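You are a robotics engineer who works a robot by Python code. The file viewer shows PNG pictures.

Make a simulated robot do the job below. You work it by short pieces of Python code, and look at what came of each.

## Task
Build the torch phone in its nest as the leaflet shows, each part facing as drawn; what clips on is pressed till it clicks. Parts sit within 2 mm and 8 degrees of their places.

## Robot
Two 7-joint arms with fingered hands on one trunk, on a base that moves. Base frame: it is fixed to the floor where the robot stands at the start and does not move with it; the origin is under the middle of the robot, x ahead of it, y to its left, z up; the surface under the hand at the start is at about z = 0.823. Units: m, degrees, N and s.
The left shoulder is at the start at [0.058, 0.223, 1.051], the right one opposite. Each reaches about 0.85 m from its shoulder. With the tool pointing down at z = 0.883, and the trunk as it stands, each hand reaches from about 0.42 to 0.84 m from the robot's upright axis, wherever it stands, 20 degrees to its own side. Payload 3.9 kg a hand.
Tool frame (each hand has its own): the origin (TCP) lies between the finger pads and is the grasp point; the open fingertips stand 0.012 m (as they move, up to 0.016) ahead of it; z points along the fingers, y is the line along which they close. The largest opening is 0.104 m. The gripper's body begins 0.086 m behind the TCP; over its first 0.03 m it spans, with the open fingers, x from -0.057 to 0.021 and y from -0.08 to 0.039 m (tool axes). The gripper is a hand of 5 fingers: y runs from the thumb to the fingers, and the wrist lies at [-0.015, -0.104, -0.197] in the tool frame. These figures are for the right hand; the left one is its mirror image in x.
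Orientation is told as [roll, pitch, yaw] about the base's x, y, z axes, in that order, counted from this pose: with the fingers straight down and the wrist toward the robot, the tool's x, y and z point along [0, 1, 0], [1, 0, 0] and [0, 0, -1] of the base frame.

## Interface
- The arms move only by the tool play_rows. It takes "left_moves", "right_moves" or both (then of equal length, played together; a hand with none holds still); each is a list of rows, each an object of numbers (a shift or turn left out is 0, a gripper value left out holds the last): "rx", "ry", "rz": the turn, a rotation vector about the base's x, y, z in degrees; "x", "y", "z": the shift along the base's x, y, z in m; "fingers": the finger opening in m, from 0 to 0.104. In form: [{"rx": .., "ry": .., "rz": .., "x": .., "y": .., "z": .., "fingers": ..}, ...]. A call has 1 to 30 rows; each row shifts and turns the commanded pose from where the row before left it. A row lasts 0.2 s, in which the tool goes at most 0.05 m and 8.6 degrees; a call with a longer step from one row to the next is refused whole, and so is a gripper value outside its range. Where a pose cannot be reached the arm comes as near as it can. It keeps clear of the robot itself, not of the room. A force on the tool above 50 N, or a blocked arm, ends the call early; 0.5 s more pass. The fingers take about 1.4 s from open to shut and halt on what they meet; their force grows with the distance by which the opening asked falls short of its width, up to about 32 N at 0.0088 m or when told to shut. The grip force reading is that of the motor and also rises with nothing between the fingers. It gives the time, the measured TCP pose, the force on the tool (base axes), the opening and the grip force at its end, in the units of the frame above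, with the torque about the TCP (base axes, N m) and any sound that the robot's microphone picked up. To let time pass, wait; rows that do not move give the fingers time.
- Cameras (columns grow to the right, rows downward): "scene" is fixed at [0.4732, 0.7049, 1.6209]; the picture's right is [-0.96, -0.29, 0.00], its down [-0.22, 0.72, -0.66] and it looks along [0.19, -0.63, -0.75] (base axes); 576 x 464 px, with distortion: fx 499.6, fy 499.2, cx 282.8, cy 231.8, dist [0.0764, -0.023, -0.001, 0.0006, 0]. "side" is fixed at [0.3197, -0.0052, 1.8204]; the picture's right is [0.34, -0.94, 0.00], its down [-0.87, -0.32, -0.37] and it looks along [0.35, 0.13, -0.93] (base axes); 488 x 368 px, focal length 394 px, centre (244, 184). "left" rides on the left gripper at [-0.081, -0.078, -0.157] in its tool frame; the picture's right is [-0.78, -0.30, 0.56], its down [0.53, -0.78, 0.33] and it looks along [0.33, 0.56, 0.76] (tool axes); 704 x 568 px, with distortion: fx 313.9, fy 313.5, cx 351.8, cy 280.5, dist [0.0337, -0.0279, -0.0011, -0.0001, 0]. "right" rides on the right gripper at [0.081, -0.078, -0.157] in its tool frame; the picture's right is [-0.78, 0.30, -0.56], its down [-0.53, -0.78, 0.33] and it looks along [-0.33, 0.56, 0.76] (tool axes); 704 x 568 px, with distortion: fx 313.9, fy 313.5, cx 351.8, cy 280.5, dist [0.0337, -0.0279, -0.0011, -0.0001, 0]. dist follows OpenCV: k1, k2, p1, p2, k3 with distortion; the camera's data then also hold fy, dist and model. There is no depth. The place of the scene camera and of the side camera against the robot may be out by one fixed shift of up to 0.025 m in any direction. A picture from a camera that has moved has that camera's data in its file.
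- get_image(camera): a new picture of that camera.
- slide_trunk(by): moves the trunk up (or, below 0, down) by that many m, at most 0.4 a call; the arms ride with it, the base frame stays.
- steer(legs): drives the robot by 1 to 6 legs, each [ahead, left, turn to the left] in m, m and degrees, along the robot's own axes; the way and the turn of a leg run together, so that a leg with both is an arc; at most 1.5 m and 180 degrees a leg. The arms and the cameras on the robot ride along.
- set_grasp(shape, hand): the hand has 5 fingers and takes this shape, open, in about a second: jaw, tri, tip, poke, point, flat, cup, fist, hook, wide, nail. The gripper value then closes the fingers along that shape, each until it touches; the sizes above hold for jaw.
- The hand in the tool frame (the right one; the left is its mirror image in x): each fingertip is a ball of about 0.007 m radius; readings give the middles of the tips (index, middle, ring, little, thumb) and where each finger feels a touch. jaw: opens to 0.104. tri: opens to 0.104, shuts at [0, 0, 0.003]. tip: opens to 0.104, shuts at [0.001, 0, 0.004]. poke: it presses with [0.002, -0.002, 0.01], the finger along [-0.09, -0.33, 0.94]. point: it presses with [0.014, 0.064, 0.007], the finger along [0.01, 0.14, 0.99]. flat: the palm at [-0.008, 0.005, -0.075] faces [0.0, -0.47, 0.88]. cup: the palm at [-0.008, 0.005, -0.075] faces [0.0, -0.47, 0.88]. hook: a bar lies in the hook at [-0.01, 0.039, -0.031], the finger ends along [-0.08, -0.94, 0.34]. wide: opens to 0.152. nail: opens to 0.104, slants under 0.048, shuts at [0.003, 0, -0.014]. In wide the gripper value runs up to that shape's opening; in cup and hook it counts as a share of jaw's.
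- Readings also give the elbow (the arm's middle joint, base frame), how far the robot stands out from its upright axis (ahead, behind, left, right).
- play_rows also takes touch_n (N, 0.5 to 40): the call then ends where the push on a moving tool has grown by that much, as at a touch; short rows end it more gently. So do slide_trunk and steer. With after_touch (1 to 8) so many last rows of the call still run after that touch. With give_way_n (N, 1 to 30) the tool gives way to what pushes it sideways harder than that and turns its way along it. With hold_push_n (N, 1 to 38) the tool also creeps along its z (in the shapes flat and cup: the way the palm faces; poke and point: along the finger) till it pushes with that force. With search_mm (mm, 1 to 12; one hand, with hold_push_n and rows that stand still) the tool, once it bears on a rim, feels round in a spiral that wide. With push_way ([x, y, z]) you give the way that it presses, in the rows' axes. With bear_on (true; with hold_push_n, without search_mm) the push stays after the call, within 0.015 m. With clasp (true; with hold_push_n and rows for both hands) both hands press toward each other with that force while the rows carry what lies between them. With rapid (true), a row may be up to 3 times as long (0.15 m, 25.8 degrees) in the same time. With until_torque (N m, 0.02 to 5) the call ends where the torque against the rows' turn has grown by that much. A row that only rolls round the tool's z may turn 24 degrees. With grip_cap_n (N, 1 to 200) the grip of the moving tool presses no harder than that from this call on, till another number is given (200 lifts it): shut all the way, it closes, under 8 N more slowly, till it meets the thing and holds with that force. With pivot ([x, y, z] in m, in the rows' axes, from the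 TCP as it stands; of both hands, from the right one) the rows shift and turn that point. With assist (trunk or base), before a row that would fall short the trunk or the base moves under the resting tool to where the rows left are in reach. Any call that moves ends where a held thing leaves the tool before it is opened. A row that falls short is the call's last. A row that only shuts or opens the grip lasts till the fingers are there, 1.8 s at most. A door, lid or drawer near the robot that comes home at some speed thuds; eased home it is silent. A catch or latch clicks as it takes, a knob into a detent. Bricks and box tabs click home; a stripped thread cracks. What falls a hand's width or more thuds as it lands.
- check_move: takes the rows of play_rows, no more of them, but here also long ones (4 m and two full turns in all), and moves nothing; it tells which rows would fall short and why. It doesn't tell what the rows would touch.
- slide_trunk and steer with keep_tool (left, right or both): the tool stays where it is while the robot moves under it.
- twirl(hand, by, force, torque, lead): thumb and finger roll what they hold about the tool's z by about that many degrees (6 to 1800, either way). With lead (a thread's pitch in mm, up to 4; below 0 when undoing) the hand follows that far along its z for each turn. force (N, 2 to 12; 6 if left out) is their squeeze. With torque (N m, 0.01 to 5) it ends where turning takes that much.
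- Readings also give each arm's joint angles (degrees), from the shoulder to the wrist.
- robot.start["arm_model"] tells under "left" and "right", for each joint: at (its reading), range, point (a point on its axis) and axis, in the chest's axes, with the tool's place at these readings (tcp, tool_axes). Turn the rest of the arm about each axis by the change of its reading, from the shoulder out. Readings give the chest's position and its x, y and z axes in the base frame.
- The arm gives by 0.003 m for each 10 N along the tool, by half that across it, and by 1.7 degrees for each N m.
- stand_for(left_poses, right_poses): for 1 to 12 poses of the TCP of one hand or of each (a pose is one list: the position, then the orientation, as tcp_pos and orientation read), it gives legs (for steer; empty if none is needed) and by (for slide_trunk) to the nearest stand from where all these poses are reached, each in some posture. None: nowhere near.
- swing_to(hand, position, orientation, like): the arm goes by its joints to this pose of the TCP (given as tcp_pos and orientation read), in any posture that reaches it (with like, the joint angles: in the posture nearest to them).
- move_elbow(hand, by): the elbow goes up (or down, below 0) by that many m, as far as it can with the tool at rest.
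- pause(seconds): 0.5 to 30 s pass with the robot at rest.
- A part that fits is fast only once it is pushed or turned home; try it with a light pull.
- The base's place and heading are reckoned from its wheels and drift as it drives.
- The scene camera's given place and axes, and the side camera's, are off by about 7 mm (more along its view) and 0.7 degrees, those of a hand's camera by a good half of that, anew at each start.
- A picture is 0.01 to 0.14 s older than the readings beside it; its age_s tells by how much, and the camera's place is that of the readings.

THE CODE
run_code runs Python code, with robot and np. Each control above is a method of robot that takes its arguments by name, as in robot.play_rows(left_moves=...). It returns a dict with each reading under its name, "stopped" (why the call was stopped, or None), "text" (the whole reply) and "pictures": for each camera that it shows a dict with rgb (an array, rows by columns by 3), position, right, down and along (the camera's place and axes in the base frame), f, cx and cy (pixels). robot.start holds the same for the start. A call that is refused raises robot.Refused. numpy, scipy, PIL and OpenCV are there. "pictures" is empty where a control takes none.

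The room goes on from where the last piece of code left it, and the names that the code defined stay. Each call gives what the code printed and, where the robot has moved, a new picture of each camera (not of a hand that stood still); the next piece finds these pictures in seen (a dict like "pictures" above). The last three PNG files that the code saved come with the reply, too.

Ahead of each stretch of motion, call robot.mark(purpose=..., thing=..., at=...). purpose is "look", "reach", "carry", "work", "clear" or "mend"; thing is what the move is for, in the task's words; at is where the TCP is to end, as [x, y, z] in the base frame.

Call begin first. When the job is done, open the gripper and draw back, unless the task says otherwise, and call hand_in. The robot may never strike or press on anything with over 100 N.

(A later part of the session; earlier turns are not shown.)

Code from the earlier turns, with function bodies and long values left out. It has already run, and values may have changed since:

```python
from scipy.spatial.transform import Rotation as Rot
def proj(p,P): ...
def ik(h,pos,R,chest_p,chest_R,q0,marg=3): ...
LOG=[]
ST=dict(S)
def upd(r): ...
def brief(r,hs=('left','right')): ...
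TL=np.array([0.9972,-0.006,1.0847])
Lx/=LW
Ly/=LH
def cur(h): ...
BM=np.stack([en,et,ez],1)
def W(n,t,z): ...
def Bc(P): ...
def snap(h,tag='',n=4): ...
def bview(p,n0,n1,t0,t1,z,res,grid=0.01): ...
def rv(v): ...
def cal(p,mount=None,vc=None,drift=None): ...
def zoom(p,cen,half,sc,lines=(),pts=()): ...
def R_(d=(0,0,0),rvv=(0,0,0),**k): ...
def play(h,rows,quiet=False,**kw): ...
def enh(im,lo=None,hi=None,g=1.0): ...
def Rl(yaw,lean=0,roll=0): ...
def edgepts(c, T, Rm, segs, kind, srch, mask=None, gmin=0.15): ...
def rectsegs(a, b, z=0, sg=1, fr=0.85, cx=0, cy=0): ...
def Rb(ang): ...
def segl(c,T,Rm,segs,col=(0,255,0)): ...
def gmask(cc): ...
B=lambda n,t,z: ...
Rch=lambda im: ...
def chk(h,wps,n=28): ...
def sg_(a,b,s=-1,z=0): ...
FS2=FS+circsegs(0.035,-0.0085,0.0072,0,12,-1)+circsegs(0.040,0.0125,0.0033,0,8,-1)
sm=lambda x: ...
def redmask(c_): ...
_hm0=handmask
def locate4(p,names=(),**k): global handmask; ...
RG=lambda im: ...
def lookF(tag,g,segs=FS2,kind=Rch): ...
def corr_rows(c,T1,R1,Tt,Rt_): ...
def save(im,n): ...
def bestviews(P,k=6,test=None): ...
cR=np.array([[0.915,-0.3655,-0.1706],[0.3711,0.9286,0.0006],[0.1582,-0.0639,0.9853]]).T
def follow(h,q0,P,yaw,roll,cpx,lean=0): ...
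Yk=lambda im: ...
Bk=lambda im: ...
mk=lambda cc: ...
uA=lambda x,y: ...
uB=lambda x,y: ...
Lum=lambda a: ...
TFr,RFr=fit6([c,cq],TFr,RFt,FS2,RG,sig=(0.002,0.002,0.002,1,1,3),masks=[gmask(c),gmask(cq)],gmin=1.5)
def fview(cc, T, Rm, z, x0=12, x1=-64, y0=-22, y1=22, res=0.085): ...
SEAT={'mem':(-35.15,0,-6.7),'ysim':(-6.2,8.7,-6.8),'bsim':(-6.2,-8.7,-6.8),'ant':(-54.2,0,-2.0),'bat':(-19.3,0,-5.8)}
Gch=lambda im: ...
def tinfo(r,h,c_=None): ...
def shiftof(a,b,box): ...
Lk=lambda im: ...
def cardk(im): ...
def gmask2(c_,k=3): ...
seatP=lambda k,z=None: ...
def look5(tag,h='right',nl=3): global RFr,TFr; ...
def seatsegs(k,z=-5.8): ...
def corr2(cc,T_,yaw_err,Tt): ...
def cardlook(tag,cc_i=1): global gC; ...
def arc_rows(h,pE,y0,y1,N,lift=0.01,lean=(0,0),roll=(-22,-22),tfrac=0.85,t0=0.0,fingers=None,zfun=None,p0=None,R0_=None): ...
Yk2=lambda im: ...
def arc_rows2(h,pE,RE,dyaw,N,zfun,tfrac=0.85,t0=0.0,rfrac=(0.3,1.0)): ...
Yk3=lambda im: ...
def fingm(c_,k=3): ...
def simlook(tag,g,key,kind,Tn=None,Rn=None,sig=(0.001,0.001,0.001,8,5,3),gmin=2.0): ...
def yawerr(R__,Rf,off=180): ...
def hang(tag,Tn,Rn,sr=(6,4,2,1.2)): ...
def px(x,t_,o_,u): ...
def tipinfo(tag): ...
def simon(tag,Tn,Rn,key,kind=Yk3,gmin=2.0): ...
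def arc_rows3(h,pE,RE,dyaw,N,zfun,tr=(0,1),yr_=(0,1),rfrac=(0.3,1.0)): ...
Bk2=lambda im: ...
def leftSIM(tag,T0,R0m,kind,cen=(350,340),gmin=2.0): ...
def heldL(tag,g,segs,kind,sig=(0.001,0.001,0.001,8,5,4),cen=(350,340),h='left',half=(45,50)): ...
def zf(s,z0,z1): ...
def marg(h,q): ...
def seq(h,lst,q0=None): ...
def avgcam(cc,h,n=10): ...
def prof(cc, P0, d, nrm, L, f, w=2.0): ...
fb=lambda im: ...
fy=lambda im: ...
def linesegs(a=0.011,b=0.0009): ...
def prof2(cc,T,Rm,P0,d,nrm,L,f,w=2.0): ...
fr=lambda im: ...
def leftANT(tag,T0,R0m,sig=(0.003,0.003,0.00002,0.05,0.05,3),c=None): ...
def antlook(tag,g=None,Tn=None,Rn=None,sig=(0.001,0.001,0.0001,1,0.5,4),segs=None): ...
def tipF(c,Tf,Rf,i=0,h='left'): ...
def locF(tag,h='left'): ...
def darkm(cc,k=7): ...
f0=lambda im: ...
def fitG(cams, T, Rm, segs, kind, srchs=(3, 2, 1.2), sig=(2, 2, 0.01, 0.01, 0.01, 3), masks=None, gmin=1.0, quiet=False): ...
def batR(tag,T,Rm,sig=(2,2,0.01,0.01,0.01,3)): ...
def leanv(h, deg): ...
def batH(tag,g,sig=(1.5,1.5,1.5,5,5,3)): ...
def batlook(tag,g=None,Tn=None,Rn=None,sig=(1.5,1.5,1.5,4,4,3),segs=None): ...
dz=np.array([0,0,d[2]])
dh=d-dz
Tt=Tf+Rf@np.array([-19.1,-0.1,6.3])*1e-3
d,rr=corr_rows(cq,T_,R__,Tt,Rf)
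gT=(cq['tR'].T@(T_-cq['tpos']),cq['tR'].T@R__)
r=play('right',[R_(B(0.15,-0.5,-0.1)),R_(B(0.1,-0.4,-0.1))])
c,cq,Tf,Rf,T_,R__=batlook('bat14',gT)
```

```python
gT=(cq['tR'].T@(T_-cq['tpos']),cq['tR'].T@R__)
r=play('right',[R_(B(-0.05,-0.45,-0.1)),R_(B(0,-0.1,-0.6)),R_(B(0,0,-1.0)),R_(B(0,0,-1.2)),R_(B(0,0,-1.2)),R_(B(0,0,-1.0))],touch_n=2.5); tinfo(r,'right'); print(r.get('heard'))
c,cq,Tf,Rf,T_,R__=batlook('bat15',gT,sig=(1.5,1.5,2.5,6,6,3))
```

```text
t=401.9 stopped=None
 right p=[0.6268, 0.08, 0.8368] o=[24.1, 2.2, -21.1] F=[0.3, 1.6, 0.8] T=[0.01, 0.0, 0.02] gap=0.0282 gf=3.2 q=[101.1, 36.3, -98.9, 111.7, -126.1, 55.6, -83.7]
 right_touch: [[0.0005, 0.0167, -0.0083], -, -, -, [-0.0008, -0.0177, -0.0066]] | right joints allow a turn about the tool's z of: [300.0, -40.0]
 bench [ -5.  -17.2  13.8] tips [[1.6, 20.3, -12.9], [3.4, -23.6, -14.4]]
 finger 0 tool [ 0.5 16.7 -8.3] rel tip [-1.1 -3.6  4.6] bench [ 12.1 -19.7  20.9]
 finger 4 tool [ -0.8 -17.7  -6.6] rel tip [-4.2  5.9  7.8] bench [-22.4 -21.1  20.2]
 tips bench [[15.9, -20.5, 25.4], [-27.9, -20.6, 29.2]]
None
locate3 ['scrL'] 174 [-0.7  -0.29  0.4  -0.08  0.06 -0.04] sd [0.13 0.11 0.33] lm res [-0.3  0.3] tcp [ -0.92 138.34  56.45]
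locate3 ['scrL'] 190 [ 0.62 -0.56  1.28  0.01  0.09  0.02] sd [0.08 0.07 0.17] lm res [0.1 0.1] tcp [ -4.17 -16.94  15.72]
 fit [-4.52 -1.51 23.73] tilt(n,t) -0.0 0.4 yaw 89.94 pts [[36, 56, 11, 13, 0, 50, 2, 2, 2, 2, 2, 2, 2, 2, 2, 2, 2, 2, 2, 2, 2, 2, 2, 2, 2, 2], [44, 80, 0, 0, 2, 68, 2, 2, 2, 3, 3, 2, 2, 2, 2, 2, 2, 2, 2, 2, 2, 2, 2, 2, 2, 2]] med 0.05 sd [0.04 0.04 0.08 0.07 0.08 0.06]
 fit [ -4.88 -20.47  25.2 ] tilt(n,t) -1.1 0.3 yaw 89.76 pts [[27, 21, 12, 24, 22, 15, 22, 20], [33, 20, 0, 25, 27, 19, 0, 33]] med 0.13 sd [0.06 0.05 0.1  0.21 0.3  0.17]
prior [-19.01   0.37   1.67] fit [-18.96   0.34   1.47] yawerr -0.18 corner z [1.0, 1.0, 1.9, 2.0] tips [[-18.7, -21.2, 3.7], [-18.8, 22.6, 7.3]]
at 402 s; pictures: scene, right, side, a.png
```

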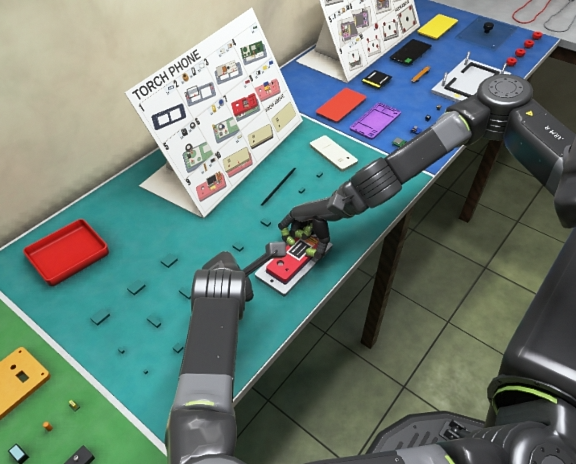

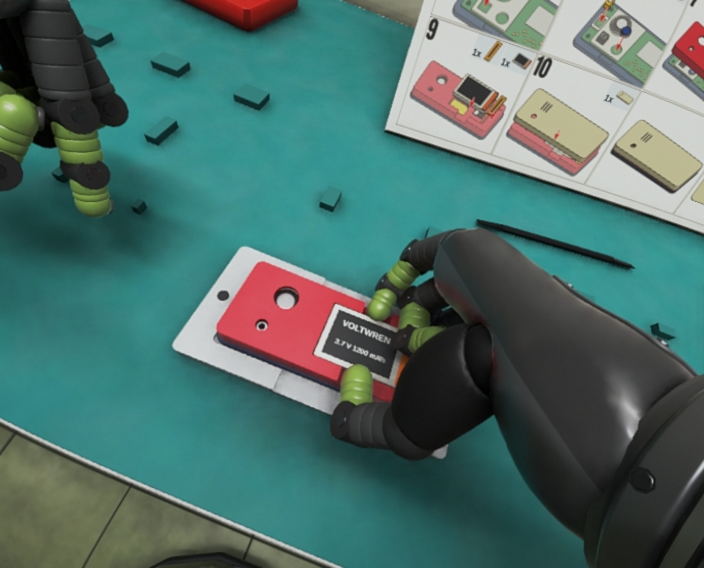

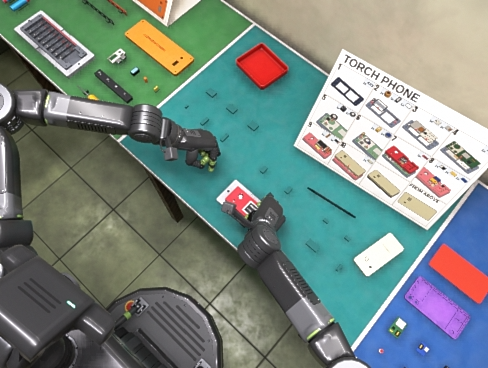

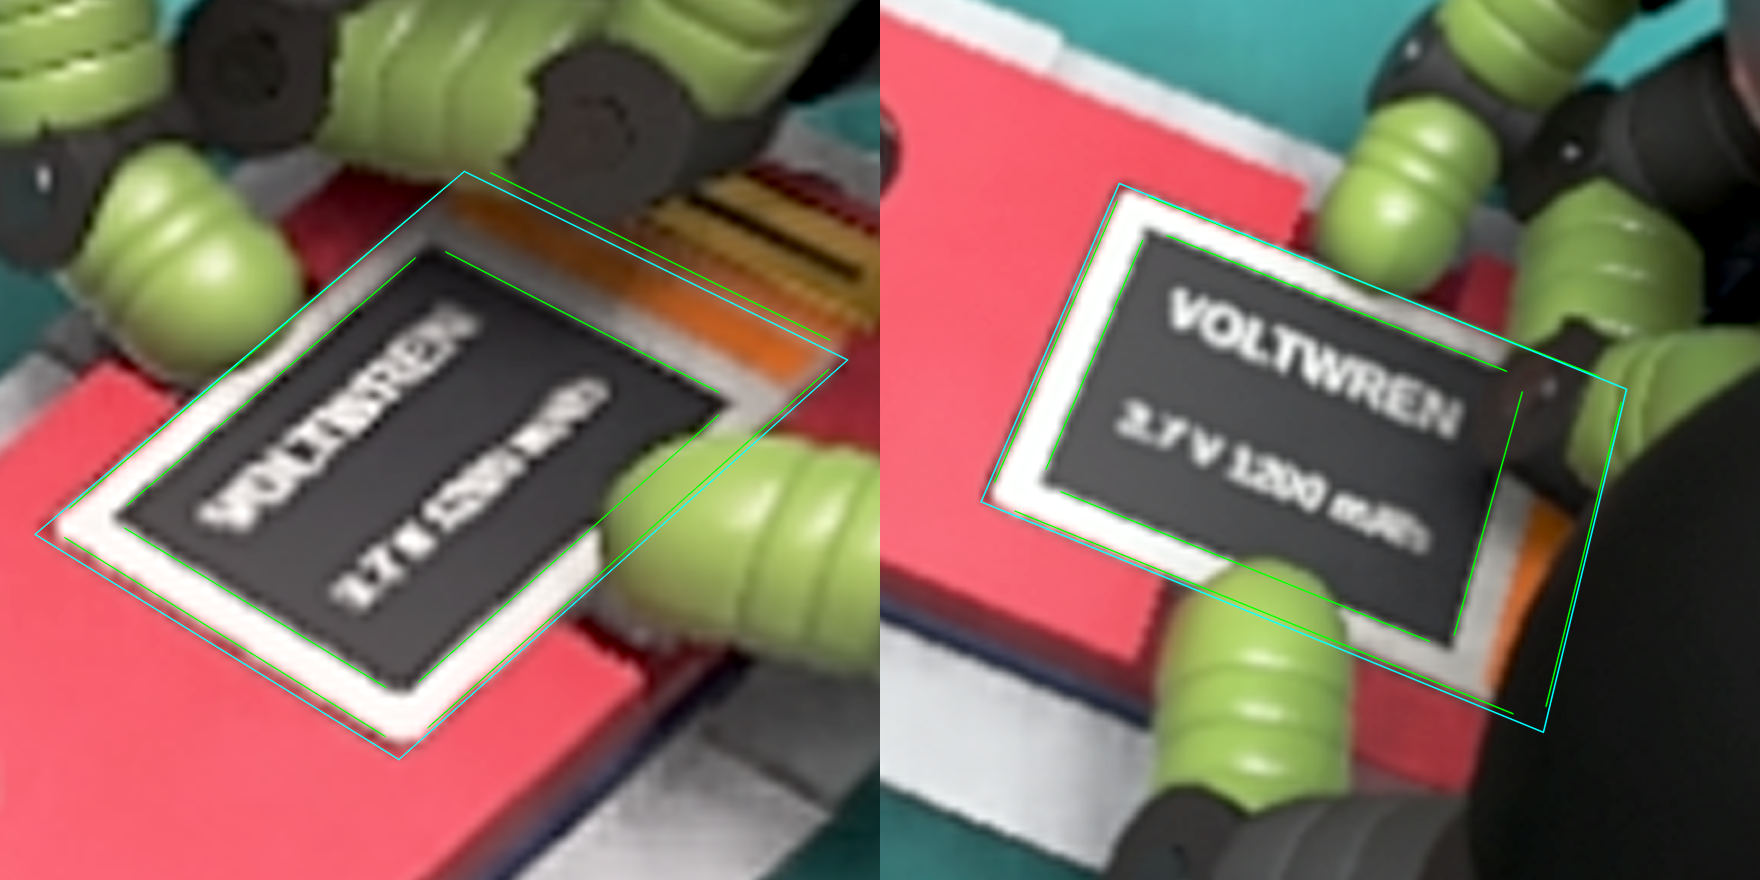

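```python
r=play('right',[R_(B(0.1,0,-0.8)),R_(B(0.1,0,-0.6)),R_(B(0,0,-0.5)),R_(B(0,0,-0.4))],touch_n=2.5); tinfo(r,'right'); print(r.get('heard'))
r=play('right',[R_(fingers=0.040),R_()]); tinfo(r,'right'); print(r.get('heard'))
c,cq,Tf,Rf,T_,R__=batlook('bat16',Tn=Tf+Rf@np.array([-19,0.2,0])*1e-3,Rn=Rf,sig=(1.5,1.5,2.5,6,6,3))
```

```text
t=403.1 stopped=stopped in row 3 (right hand): the force on the tool changed by as much as was asked; the commanded pose now lies on the row's line, as far along as the tool got
 right p=[0.6266, 0.0791, 0.8369] o=[24.1, 2.3, -21.1] F=[-0.1, 1.4, 0.8] T=[0.0, 0.02, -0.06] gap=0.028 gf=3.5 q=[101.0, 36.3, -98.9, 111.7, -126.2, 55.6, -83.6]
 right_touch: [[-0.0014, 0.0162, -0.0091], -, -, -, [-0.0015, -0.0185, -0.0082]] | right joints allow a turn about the tool's z of: [300.0, -40.0] | heard: snap | stopped in row 3 (right hand): the force on the tool changed by as much as was asked; the commanded pose now lies on the row's line, as far along as the tool got
 bench [ -4.8 -18.1  13.9] tips [[1.6, 20.3, -12.9], [1.8, -23.7, -13.9]]
 finger 0 tool [-1.4 16.2 -9.1] rel tip [-3.  -4.1  3.8] bench [ 11.8 -22.7  21. ]
 finger 4 tool [ -1.5 -18.5  -8.2] rel tip [-3.3  5.2  5.7] bench [-22.9 -23.3  21.5]
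 tips bench [[16.0, -21.4, 25.5], [-27.9, -22.7, 28.3]]
snap
t=404.8 stopped=None
 right p=[0.6266, 0.0798, 0.8376] o=[24.1, 2.3, -21.1] F=[0.7, 0.1, 0.7] T=[0.0, 0.02, 0.02] gap=0.0417 gf=0.1 q=[101.0, 36.4, -98.9, 111.8, -126.2, 55.6, -83.6]
 right joints allow a turn about the tool's z of: [300.0, -40.0]
 bench [ -5.1 -17.5  14.6] tips [[1.0, 26.4, -13.9], [1.5, -27.5, -15.3]]
 tips bench [[21.9, -21.6, 26.6], [-31.9, -23.0, 30.3]]
None
locate3 ['scrL'] 173 [-0.67 -0.26  0.31 -0.09  0.07 -0.02] sd [0.14 0.11 0.33] lm res [-0.3  0.4] tcp [ -0.83 138.2   56.36]
locate3 ['scrL'] 184 [0.64 0.96 0.2  0.02 0.04 0.02] sd [0.11 0.08 0.2 ] lm res [0.2 0.2] tcp [ -4.47 -17.39  14.66]
 fit [-4.97 -1.43 23.74] tilt(n,t) -0.0 0.4 yaw 89.79 pts [[36, 56, 10, 11, 2, 50, 2, 2, 2, 2, 2, 2, 2, 2, 2, 2, 2, 2, 2, 2, 2, 2, 2, 2, 2, 2], [44, 80, 0, 0, 1, 69, 2, 2, 2, 3, 3, 2, 2, 2, 2, 3, 3, 2, 2, 2, 2, 2, 2, 2, 2, 2]] med 0.05 sd [0.04 0.04 0.08 0.07 0.08 0.06]
 fit [ -5.17 -20.03  24.24] tilt(n,t) -0.4 0.4 yaw 89.63 pts [[27, 28, 16, 32, 22, 26, 22, 27], [33, 26, 0, 41, 27, 38, 0, 36]] med 0.11 sd [0.05 0.05 0.1  0.19 0.25 0.15]
prior [-19.08  -0.29  -0.  ] fit [-18.6    0.14   0.49] yawerr -0.17 corner z [0.3, 0.3, 0.6, 0.7] tips [[-20.0, -27.6, 3.1], [-21.6, 26.2, 6.4]]
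at 405 s; pictures: scene, right, side, a.png
```

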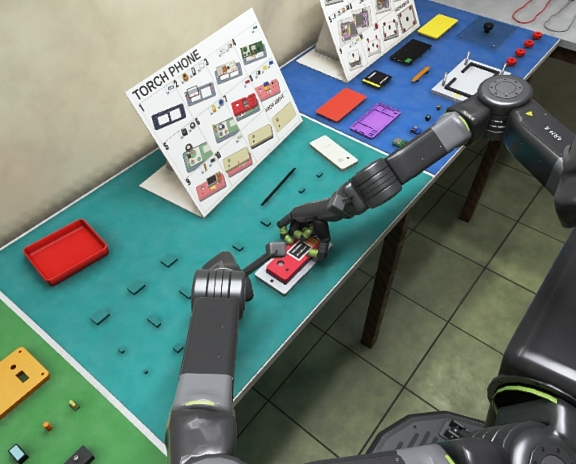

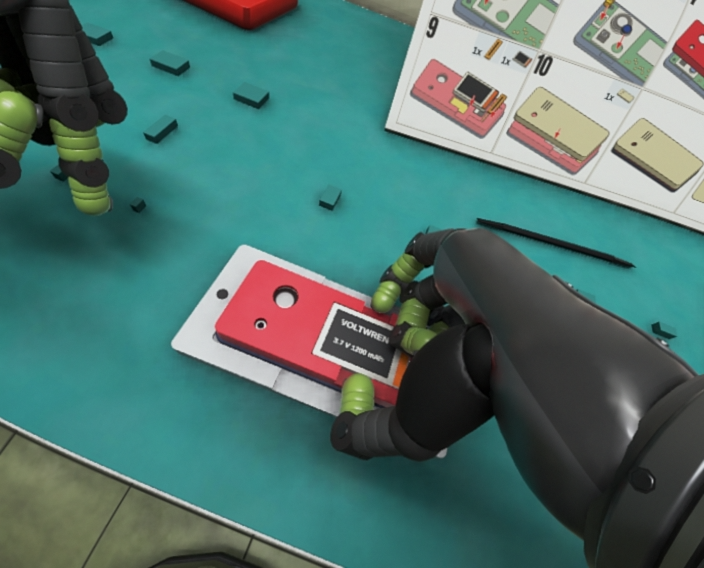

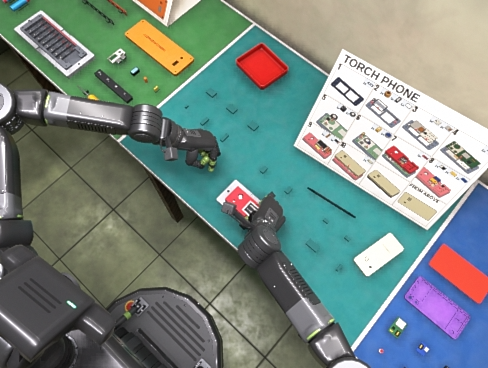

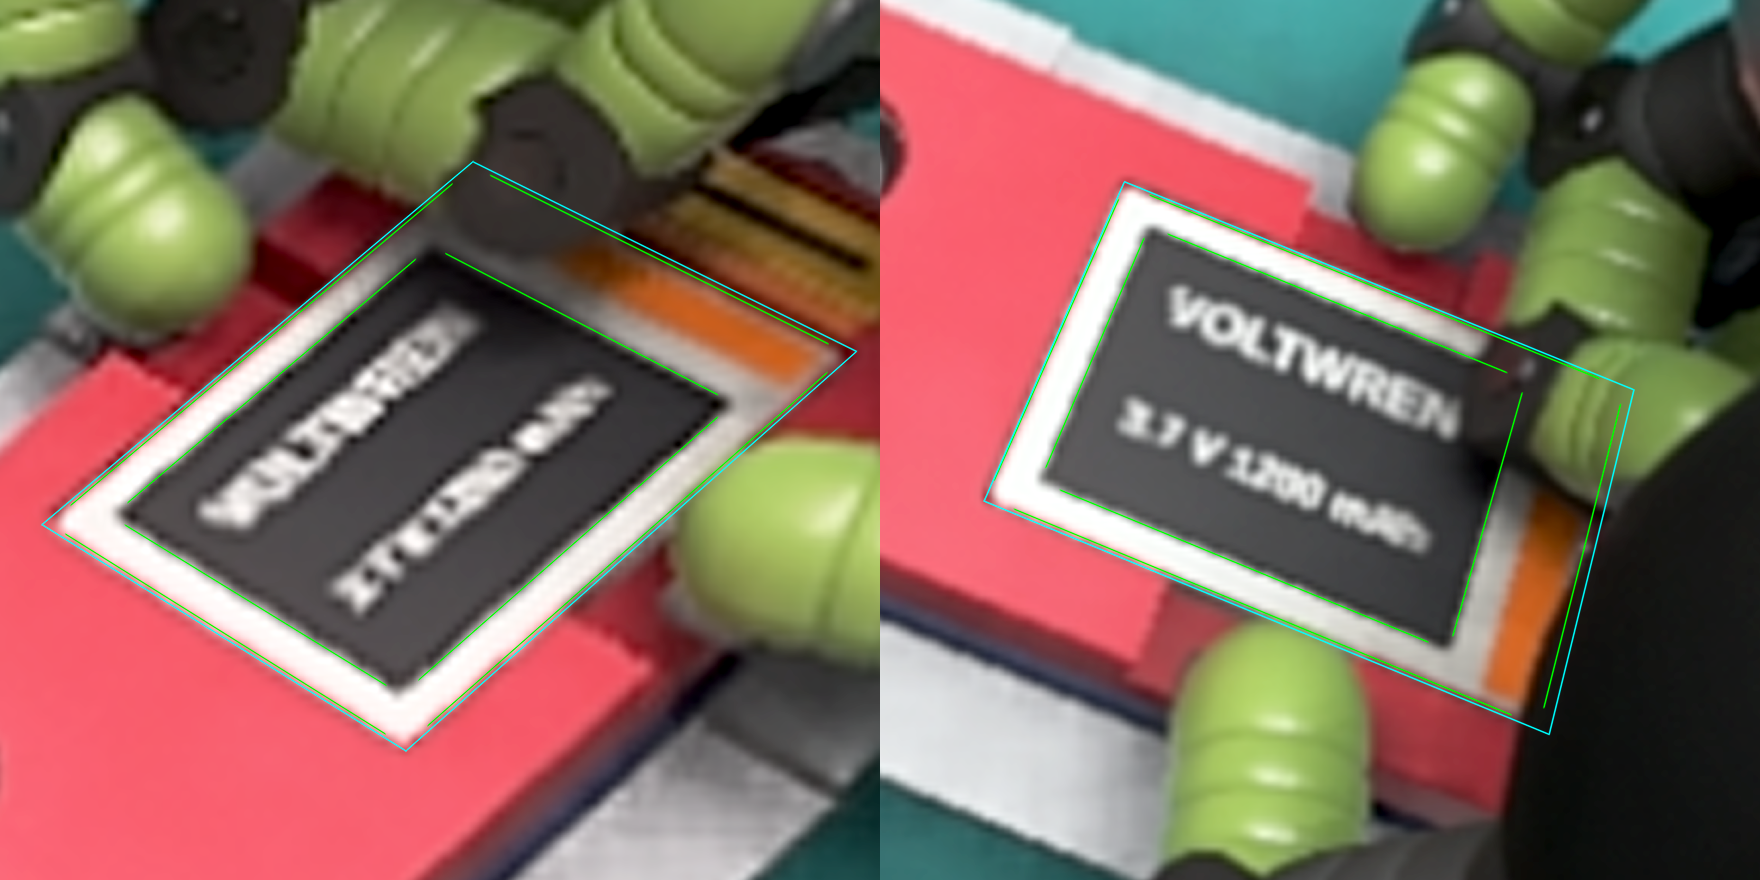

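```python
tg={p['tag']:p for p in LOG}
Pc=W(0.135,-0.33,0.008)
vs=[cal(tg[k]) for k in ('bat1','bat4','bat7','ant2','ant7','ant10')]
ims=[enh(zoom(x,proj(x,Pc),(90,90),3.3),g=1.2) for x in vs]
save(np.vstack([np.hstack(ims[:3]),np.hstack(ims[3:])]),'a.png')
ims=[enh(bview(x,0.055,0.215,-0.385,-0.275,0.013,0.0002),g=1.2) for x in (vs[0],vs[2],vs[4])]
save(np.hstack(ims),'b.png')
```

```text
at 405 s; pictures: a.png, b.png
```

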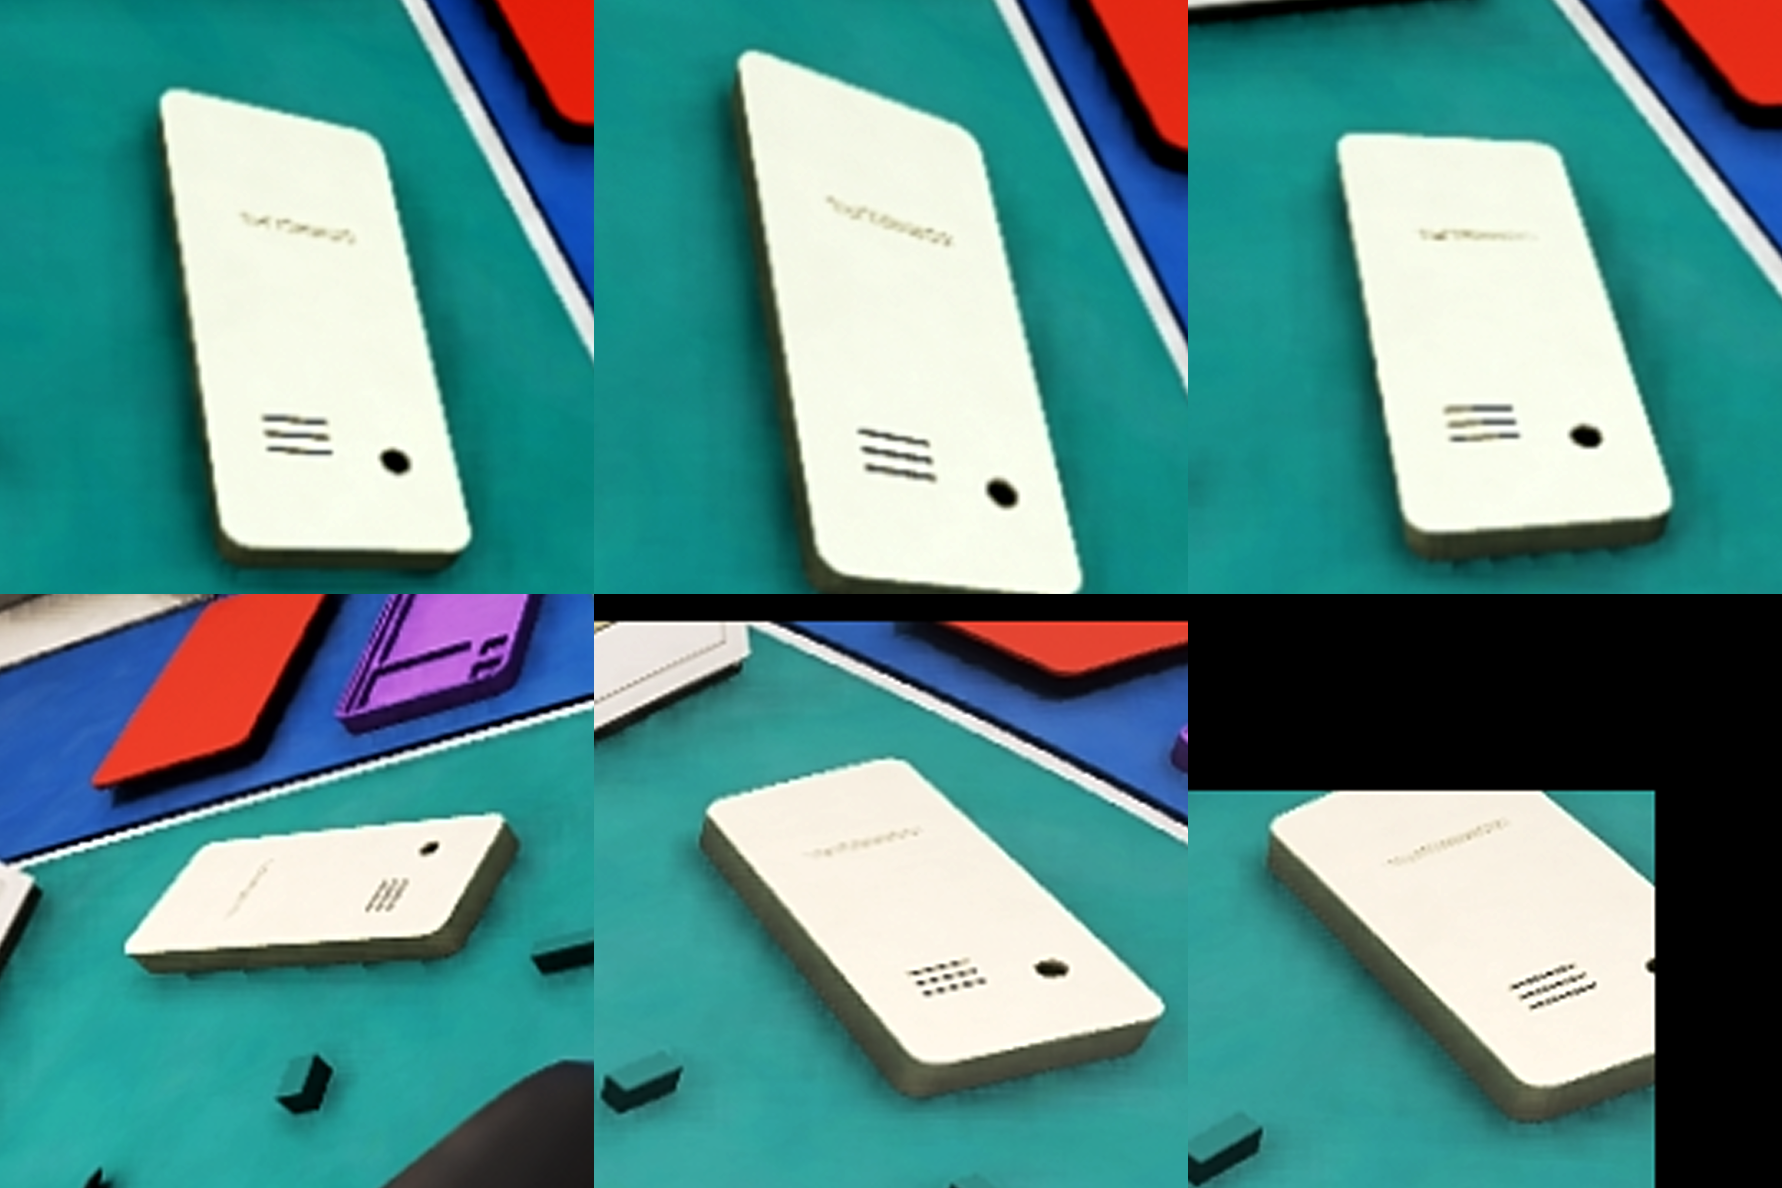

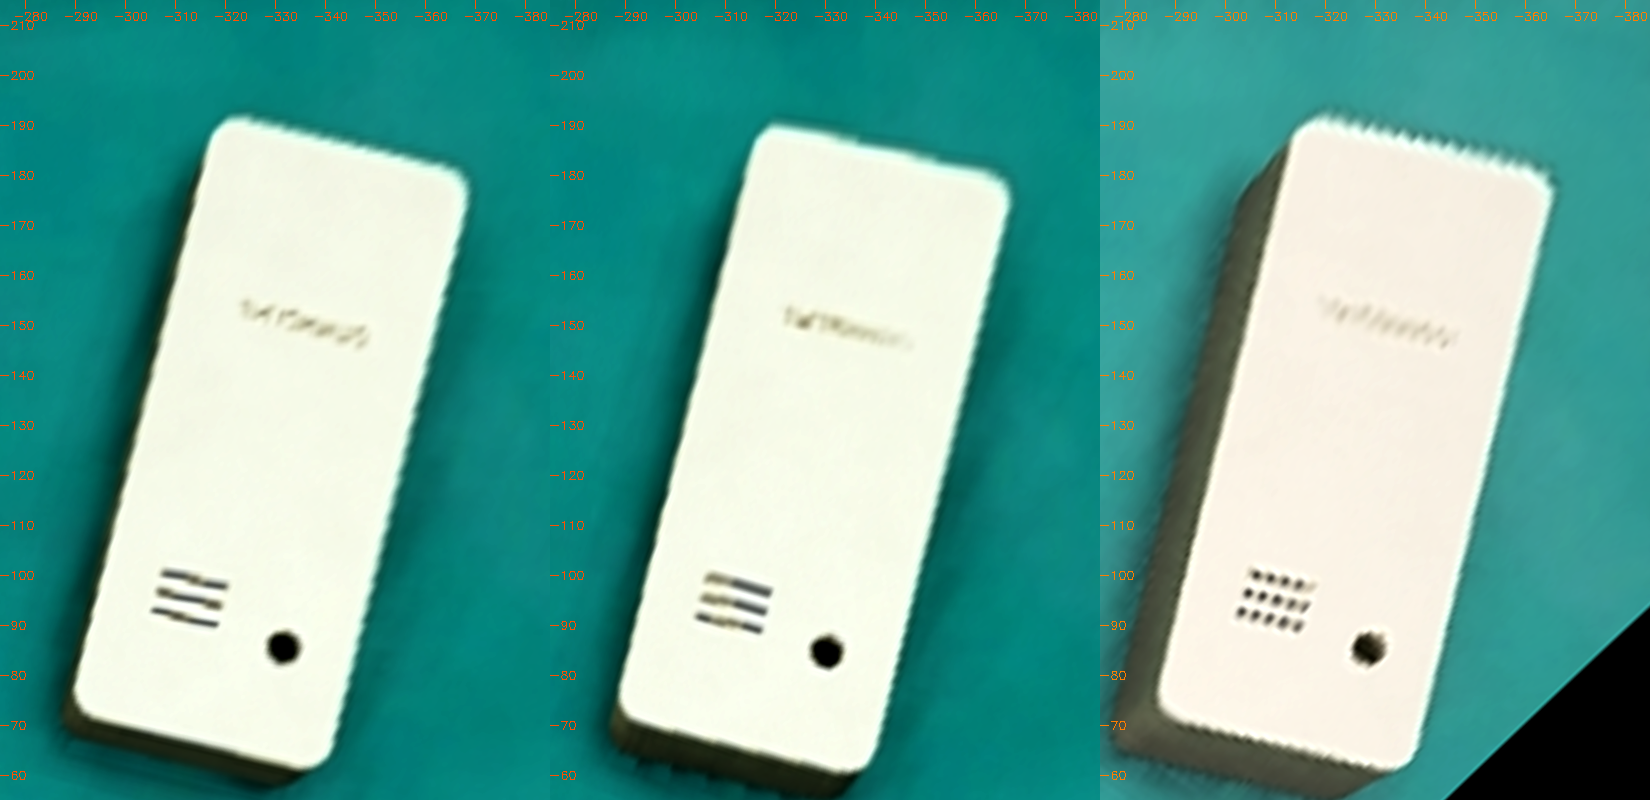

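```python
vs=[cal(tg[k]) for k in ('bat1','bat2','bat4','bat6','bat7','ant1','ant2','ant7')]
Z=np.zeros((568,704),bool)
best=[]
for a,b in ((61.6,25.6),(62.3,26.3),(63,27),(63.5,27.5)):
    CS=rectsegs(a*1e-3,b*1e-3,0,1,0.8); print(a,b)
    TC,RC=fitG(vs,W(0.129,-0.3305,0.0100),Rb(166.3),CS,lambda im: im[...,0],srchs=(5,2.5,1.5),sig=(3,3,3,0.5,0.5,3),masks=[Z]*len(vs),gmin=2.0,quiet=True)
    E=[[np.mean([((proj(cc,TC+RC@e[0])-e[1])@e[2]) for e in Ec if e[3]==i] or [np.nan]) for i in range(4)] for cc in vs for Ec in [edgepts(cc,TC,RC,CS,lambda im: im[...,0],2,Z,2.0)]]
    print((Bc(TC)*1000).round(2),np.degrees(np.arctan2(*(BM.T@RC)[[1,0],0])).round(2),'rms',np.sqrt(np.nanmean(np.square(E))).round(2),np.nanmean(E,0).round(2))
```

```text
61.6 25.6
[ 127.56 -329.12   10.7 ] 166.32 rms 0.85 [ 0.01 -0.88 -0.06 -0.7 ]
62.3 26.3
[ 128.65 -330.54    9.55] 166.13 rms 0.62 [ 0.09 -0.14 -0.11 -0.45]
63 27
[ 129.5  -331.41    8.75] 166.29 rms 0.58 [ 0.12  0.14 -0.14 -0.22]
63.5 27.5
[ 129.99 -331.92    8.31] 166.24 rms 0.61 [ 0.15  0.26 -0.17 -0.09]
at 405 s; pictures: none, as the robot has not moved
```

```python
TC=W(0.1295,-0.3314,0.0088); RC=Rb(166.3); CS=rectsegs(63e-3,27e-3,0,1,0.8)
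cp=np.array(ST['chest position'],float)
Ppick=W(0.1295,-0.3314,0.012); Pplace=Tf+[0,0,0.006]
up=np.array([0,0,0.035]); p0=cur('right')[0]
def seq2(h,lst,q0=None,n=12,pr=True):
    q=np.array(ST[h+'_joint angles'] if q0 is None else q0,float); p0,R0_=cur(h); out=[]
    for P,Rw in lst:
        mm=99; em=0
        for s in np.linspace(1/n,1,n):
            Ri=rv(Rot.from_matrix(Rw@R0_.T).as_rotvec()*s)@R0_
            q,e=ik(h,p0+(P-p0)*s,Ri,cp,cR,q); mm=min(mm,marg(h,q).min()); em=max(em,e)
        if pr: print(h,(Bc(P)*1000).round(0),'e',round(em,1),q.round(0),'min margin',mm)
        p0,R0_=P,Rw; out.append(q)
    return out
for roll,lean in ((0,0),(8,0),(-8,0)):
    print('narrow roll',roll); seq2('right',[(p0+up,Rl(-10,0,15)),(Ppick+up,Rl(-103.7,lean,roll)),(Ppick,Rl(-103.7,lean,roll)),(Pplace+up*0.5,Rl(-179.9,lean,roll)),(Pplace,Rl(-179.9,lean,roll))])
print('wide'); seq2('right',[(p0+up,Rl(-10,0,15)),(Ppick+up,Rl(-13.7,0,0)),(Ppick,Rl(-13.7,0,0)),(Pplace+up*0.5,Rl(-90,0,0)),(Pplace,Rl(-90,0,0))])
c_=chk('right',[(p0+up,Rl(-10,0,15)),(Ppick+up,Rl(-103.7,0,0)),(Ppick,Rl(-103.7,0,0)),(Pplace+up*0.5,Rl(-179.9,0,0)),(Pplace,Rl(-179.9,0,0))])
c_=chk('right',[(p0+up,Rl(-10,0,15)),(Ppick+up,Rl(-13.7,0,0)),(Ppick,Rl(-13.7,0,0)),(Pplace+up*0.5,Rl(-90,0,0)),(Pplace,Rl(-90,0,0))])
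c_=chk('right',[(p0+up,Rl(10,0,15)),(Ppick+up,Rl(76.3,0,0)),(Ppick,Rl(76.3,0,0)),(Pplace+up*0.5,Rl(0,0,0)),(Pplace,Rl(0,0,0))])
```

```text
narrow roll 0
right [ -5. -17.  50.] e 0.0 [ 108.   28.  -99.  112. -124.   75.  -74.] min margin 32.0
right [ 129. -331.   47.] e 0.0 [ 105.   18. -103.   37. -110.  107.  -61.] min margin 8.0
right [ 129. -331.   12.] e 0.0 [ 102.   18. -104.   37. -110.  104.  -60.] min margin 9.0
right [-5. -1. 47.] e 4.9 [ 114.  -13. -142.   31.  -14.  110.   33.] min margin 3.0
right [-5. -1. 30.] e 0.0 [ 112.  -14. -143.   31.  -15.  108.   33.] min margin 4.0
narrow roll 8
right [ -5. -17.  50.] e 0.0 [ 108.   28.  -99.  112. -124.   75.  -74.] min margin 32.0
right [ 129. -331.   47.] e 0.0 [ 106.   25. -102.   52. -113.  105.  -49.] min margin 10.0
right [ 129. -331.   12.] e 0.0 [ 103.   25. -102.   52. -114.  102.  -48.] min margin 10.0
right [-5. -1. 47.] e 7.2 [ 113.  -17. -144.   29.  -18.  112.   37.] min margin 3.0
right [-5. -1. 30.] e 6.1 [ 110.  -17. -144.   26.  -19.  112.   36.] min margin 3.0
narrow roll -8
right [ -5. -17.  50.] e 0.0 [ 108.   28.  -99.  112. -124.   75.  -74.] min margin 32.0
right [ 129. -331.   47.] e 3.5 [ 102.    5. -106.    7. -109.  106.  -81.] min margin 5.0
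right [ 129. -331.   12.] e 3.6 [  99.    5. -107.    7. -108.  103.  -79.] min margin 5.0
right [-5. -1. 47.] e 10.2 [ 117.   -9. -141.   39.  -11.  103.   29.] min margin 3.0
right [-5. -1. 30.] e 0.0 [ 115.   -9. -142.   39.  -11.  102.   28.] min margin 5.0
wide
right [ -5. -17.  50.] e 0.0 [ 108.   28.  -99.  112. -124.   75.  -74.] min margin 32.0
right [ 129. -331.   47.] e 0.0 [ 110.   50. -104.   82. -112.   61. -126.] min margin 33.0
right [ 129. -331.   12.] e 0.0 [ 107.   50. -105.   81. -115.   57. -124.] min margin 42.0
right [-5. -1. 47.] e 0.0 [ 114.   -7. -109.   63.  -83.  112.  -25.] min margin 3.0
right [-5. -1. 30.] e 0.0 [ 112.   -7. -110.   63.  -84.  111.  -24.] min margin 3.0
every row is in reach
right fingertips at the last pose, as now bent (base frame): [[0.608, 0.103, 0.866], [0.64, 0.101, 0.9], [0.649, 0.115, 0.908], [0.655, 0.124, 0.914], [0.659, 0.082, 0.867]]
every row is in reach
right fingertips at the last pose, as now bent (base frame): [[0.624, 0.069, 0.866], [0.626, 0.1, 0.9], [0.613, 0.11, 0.908], [0.603, 0.115, 0.914], [0.645, 0.119, 0.867]]
right hand would fall short: row 2, 3, 4 (row 2: joint 7 at its end (1 is at the shoulder); short by 0.194 m and 39.0 degrees; another posture of the arm reaches the last pose; with assist the robot looks for a place from which the rows are in reach)
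right fingertips at the last pose, as now bent (base frame): [[0.659, 0.085, 0.866], [0.627, 0.087, 0.9], [0.618, 0.073, 0.908], [0.613, 0.064, 0.914], [0.608, 0.106, 0.867]]
at 405 s; pictures: scene, side
```

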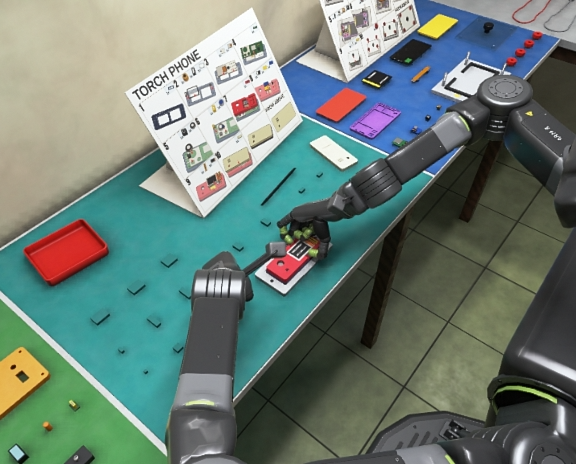

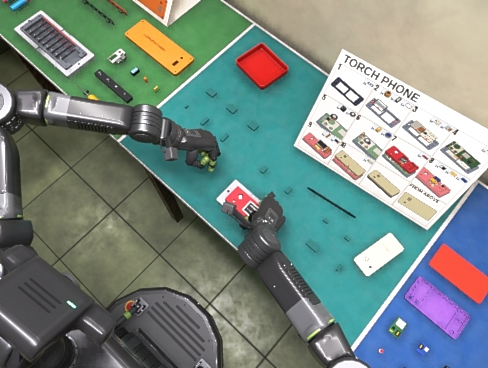

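```python
base=[(p0+up,Rl(-10,0,15)),(Ppick+up,Rl(-103.7,0,0)),(Ppick,Rl(-103.7,0,0)),(Pplace+up*0.5,Rl(-179.9,0,0))]
def chk2(h,wps):
    p,R=cur(h); rows=[]
    for (P,Rw) in wps:
        rows.append(R_(P-p,np.degrees(Rot.from_matrix(Rw@R.T).as_rotvec()))); p,R=P,Rw
    return robot.check_move(**{h+'_moves':rows})['text'].split('\n')[0][:200]
for y,l,ro in ((-183,0,0),(-180,3,0),(-180,-3,0),(-180,0,3),(-180,0,-3)):
    print(y,l,ro,chk2('right',base+[(Pplace,Rl(y,l,ro))]))
for k in ((0,0),(0.42,0),(0,0.3),(0.42,0.3)): print((Bc(TL+Lx*k[0]+Ly*k[1])*1000).round(0),end=' ')
RgC=Rl(-103.7,0,0); PCh=W(0.1295,-0.3314,0.040)-RgC@np.array([-0.001,0,0])
p,R=cur('right'); dy=-103.7-1.3
rows=arc_rows3('right',PCh,RgC,dy,20,lambda s,z0,z1:z0+(0.823+0.046-z0)*sm(np.clip(s/0.22,0,1))+(z1-0.869)*sm(np.clip((s-0.6)/0.4,0,1)),tr=(0.13,1),yr_=(0.15,1),rfrac=(0.2,1))
for x in rows:
    p=p+[x['x'],x['y'],x['z']]; print((Bc(p)*1000).round(0),end=' ')
print(robot.check_move(right_moves=rows)['text'][:300])
```

```text
-183 0 0 every row is in reach
-180 3 0 every row is in reach
-180 -3 0 every row is in reach
-180 0 3 every row is in reach
-180 0 -3 every row is in reach
[370.  45. 262.] [ 417. -372.  260.] [225.  30.  -1.] [ 272. -387.   -3.] max step 7.1 0.027
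[ -5. -17.  16.] [ -5. -17.  22.] [ -5. -17.  33.] [ -1. -27.  43.] [  5. -41.  46.] [ 12. -58.  46.] [ 21. -78.  46.] [ 30. -99.  46.] [  40. -122.   46.] [  50. -145.   46.] [  61. -170.   46.] [  71. -194.   46.] [  81. -218.   46.] [  91. -241.   45.] [ 101. -263.   44.] [ 110. -283.   42.] [ 117. -301.   41.] [ 124. -317.   40.] [ 128. -327.   40.] [ 130. -332.   40.] every row is in reach
right fingertips at the last pose, as now bent (base frame): [[0.617, -0.285, 0.876], [0.627, -0.255, 0.91], [0.616, -0.242, 0.918], [0.608, -0.235, 0.924], [0.65, -0.241, 0.877]]
at 405 s; pictures: scene, side
```

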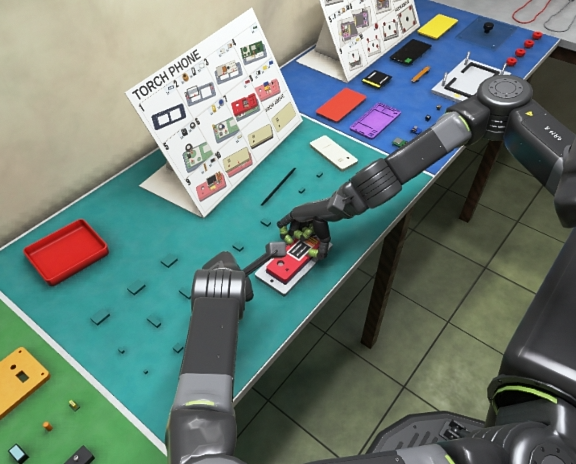

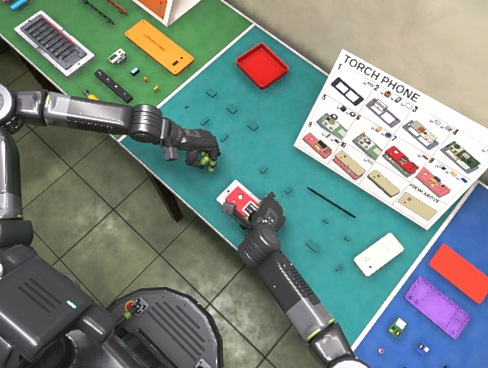

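```python
robot.mark(purpose='reach',thing='back cover',at=[float(x) for x in Ppick])
r=play('right',rows)
r=upd(robot.set_grasp(shape='tri',hand='right')); brief(r,('right',)); print(r['right_fingertips'])
cq=cal(snap('right','cov1',n=5)); print(Bc(cq['tpos'])*1000)
save(np.hstack([enh(zoom(cq,(330,340),(130,130),3.5,segl(cq,TC,RC,CS)),g=1.1)]),'a.png')
c=locate4(snap('left','pre_cov',n=6),['scrL']); Tf,Rf=fitG([c],TFr,RFr,FS2,RG,sig=(1,1,0.01,0.01,0.01,1),masks=[gmask(c)|_hm0(c)],gmin=1.5)
save(enh(fview(c,Tf,Rf,0,x0=66,x1=-66,y0=-30,y1=30,res=0.08),g=0.9),'b.png')
```

```text
t=409.3 stopped=None
 right p=[0.6338, -0.2618, 0.862] o=[0.0, 0.4, -126.4] F=[-0.1, -1.0, -0.1] T=[-0.02, 0.0, -0.01] gap=0.041 gf=0.1 q=[103.7, 18.4, -101.5, 37.2, -111.1, 106.1, -61.2]
 right joints allow a turn about the tool's z of: [10.0, -120.0]
 bench [ 132.3 -330.3   39. ] tips [[1.0, 26.4, -13.9], [1.5, -27.5, -15.3]]
t=410.2 stopped=None
 right p=[0.6339, -0.2619, 0.8619] o=[0.2, 0.3, -126.3] F=[0.6, 1.4, -1.0] T=[0.0, 0.0, 0.01] gap=0.0945 gf=0.0 q=[103.7, 18.4, -101.5, 37.3, -111.2, 106.1, -61.1]
[[0.0077, 0.0556, 0.0036], [-0.0089, 0.0559, 0.0038], [-0.0244, -0.0071, -0.0549], [-0.0356, -0.0088, -0.0615], [0.0011, -0.0595, 0.0025]]
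[ 132.4288 -330.5456   39.1002]
locate3 ['scrL'] 270 [-0.63 -0.31  0.1  -0.13  0.08 -0.02] sd [0.12 0.1  0.32] lm res [-0.3  0.3] tcp [ -0.75 138.08  56.14]
 fit [-5.04 -1.38 23.8 ] tilt(n,t) 0.0 0.4 yaw 89.69 pts [[36, 56, 20, 35, 18, 50, 2, 2, 2, 2, 2, 2, 2, 2, 2, 2, 2, 2, 2, 2, 2, 2, 2, 2, 2, 2]] med 0.05 sd [0.04 0.06 0.01 0.01 0.01 0.06]
at 410 s; pictures: scene, right, side, a.png, b.png
```

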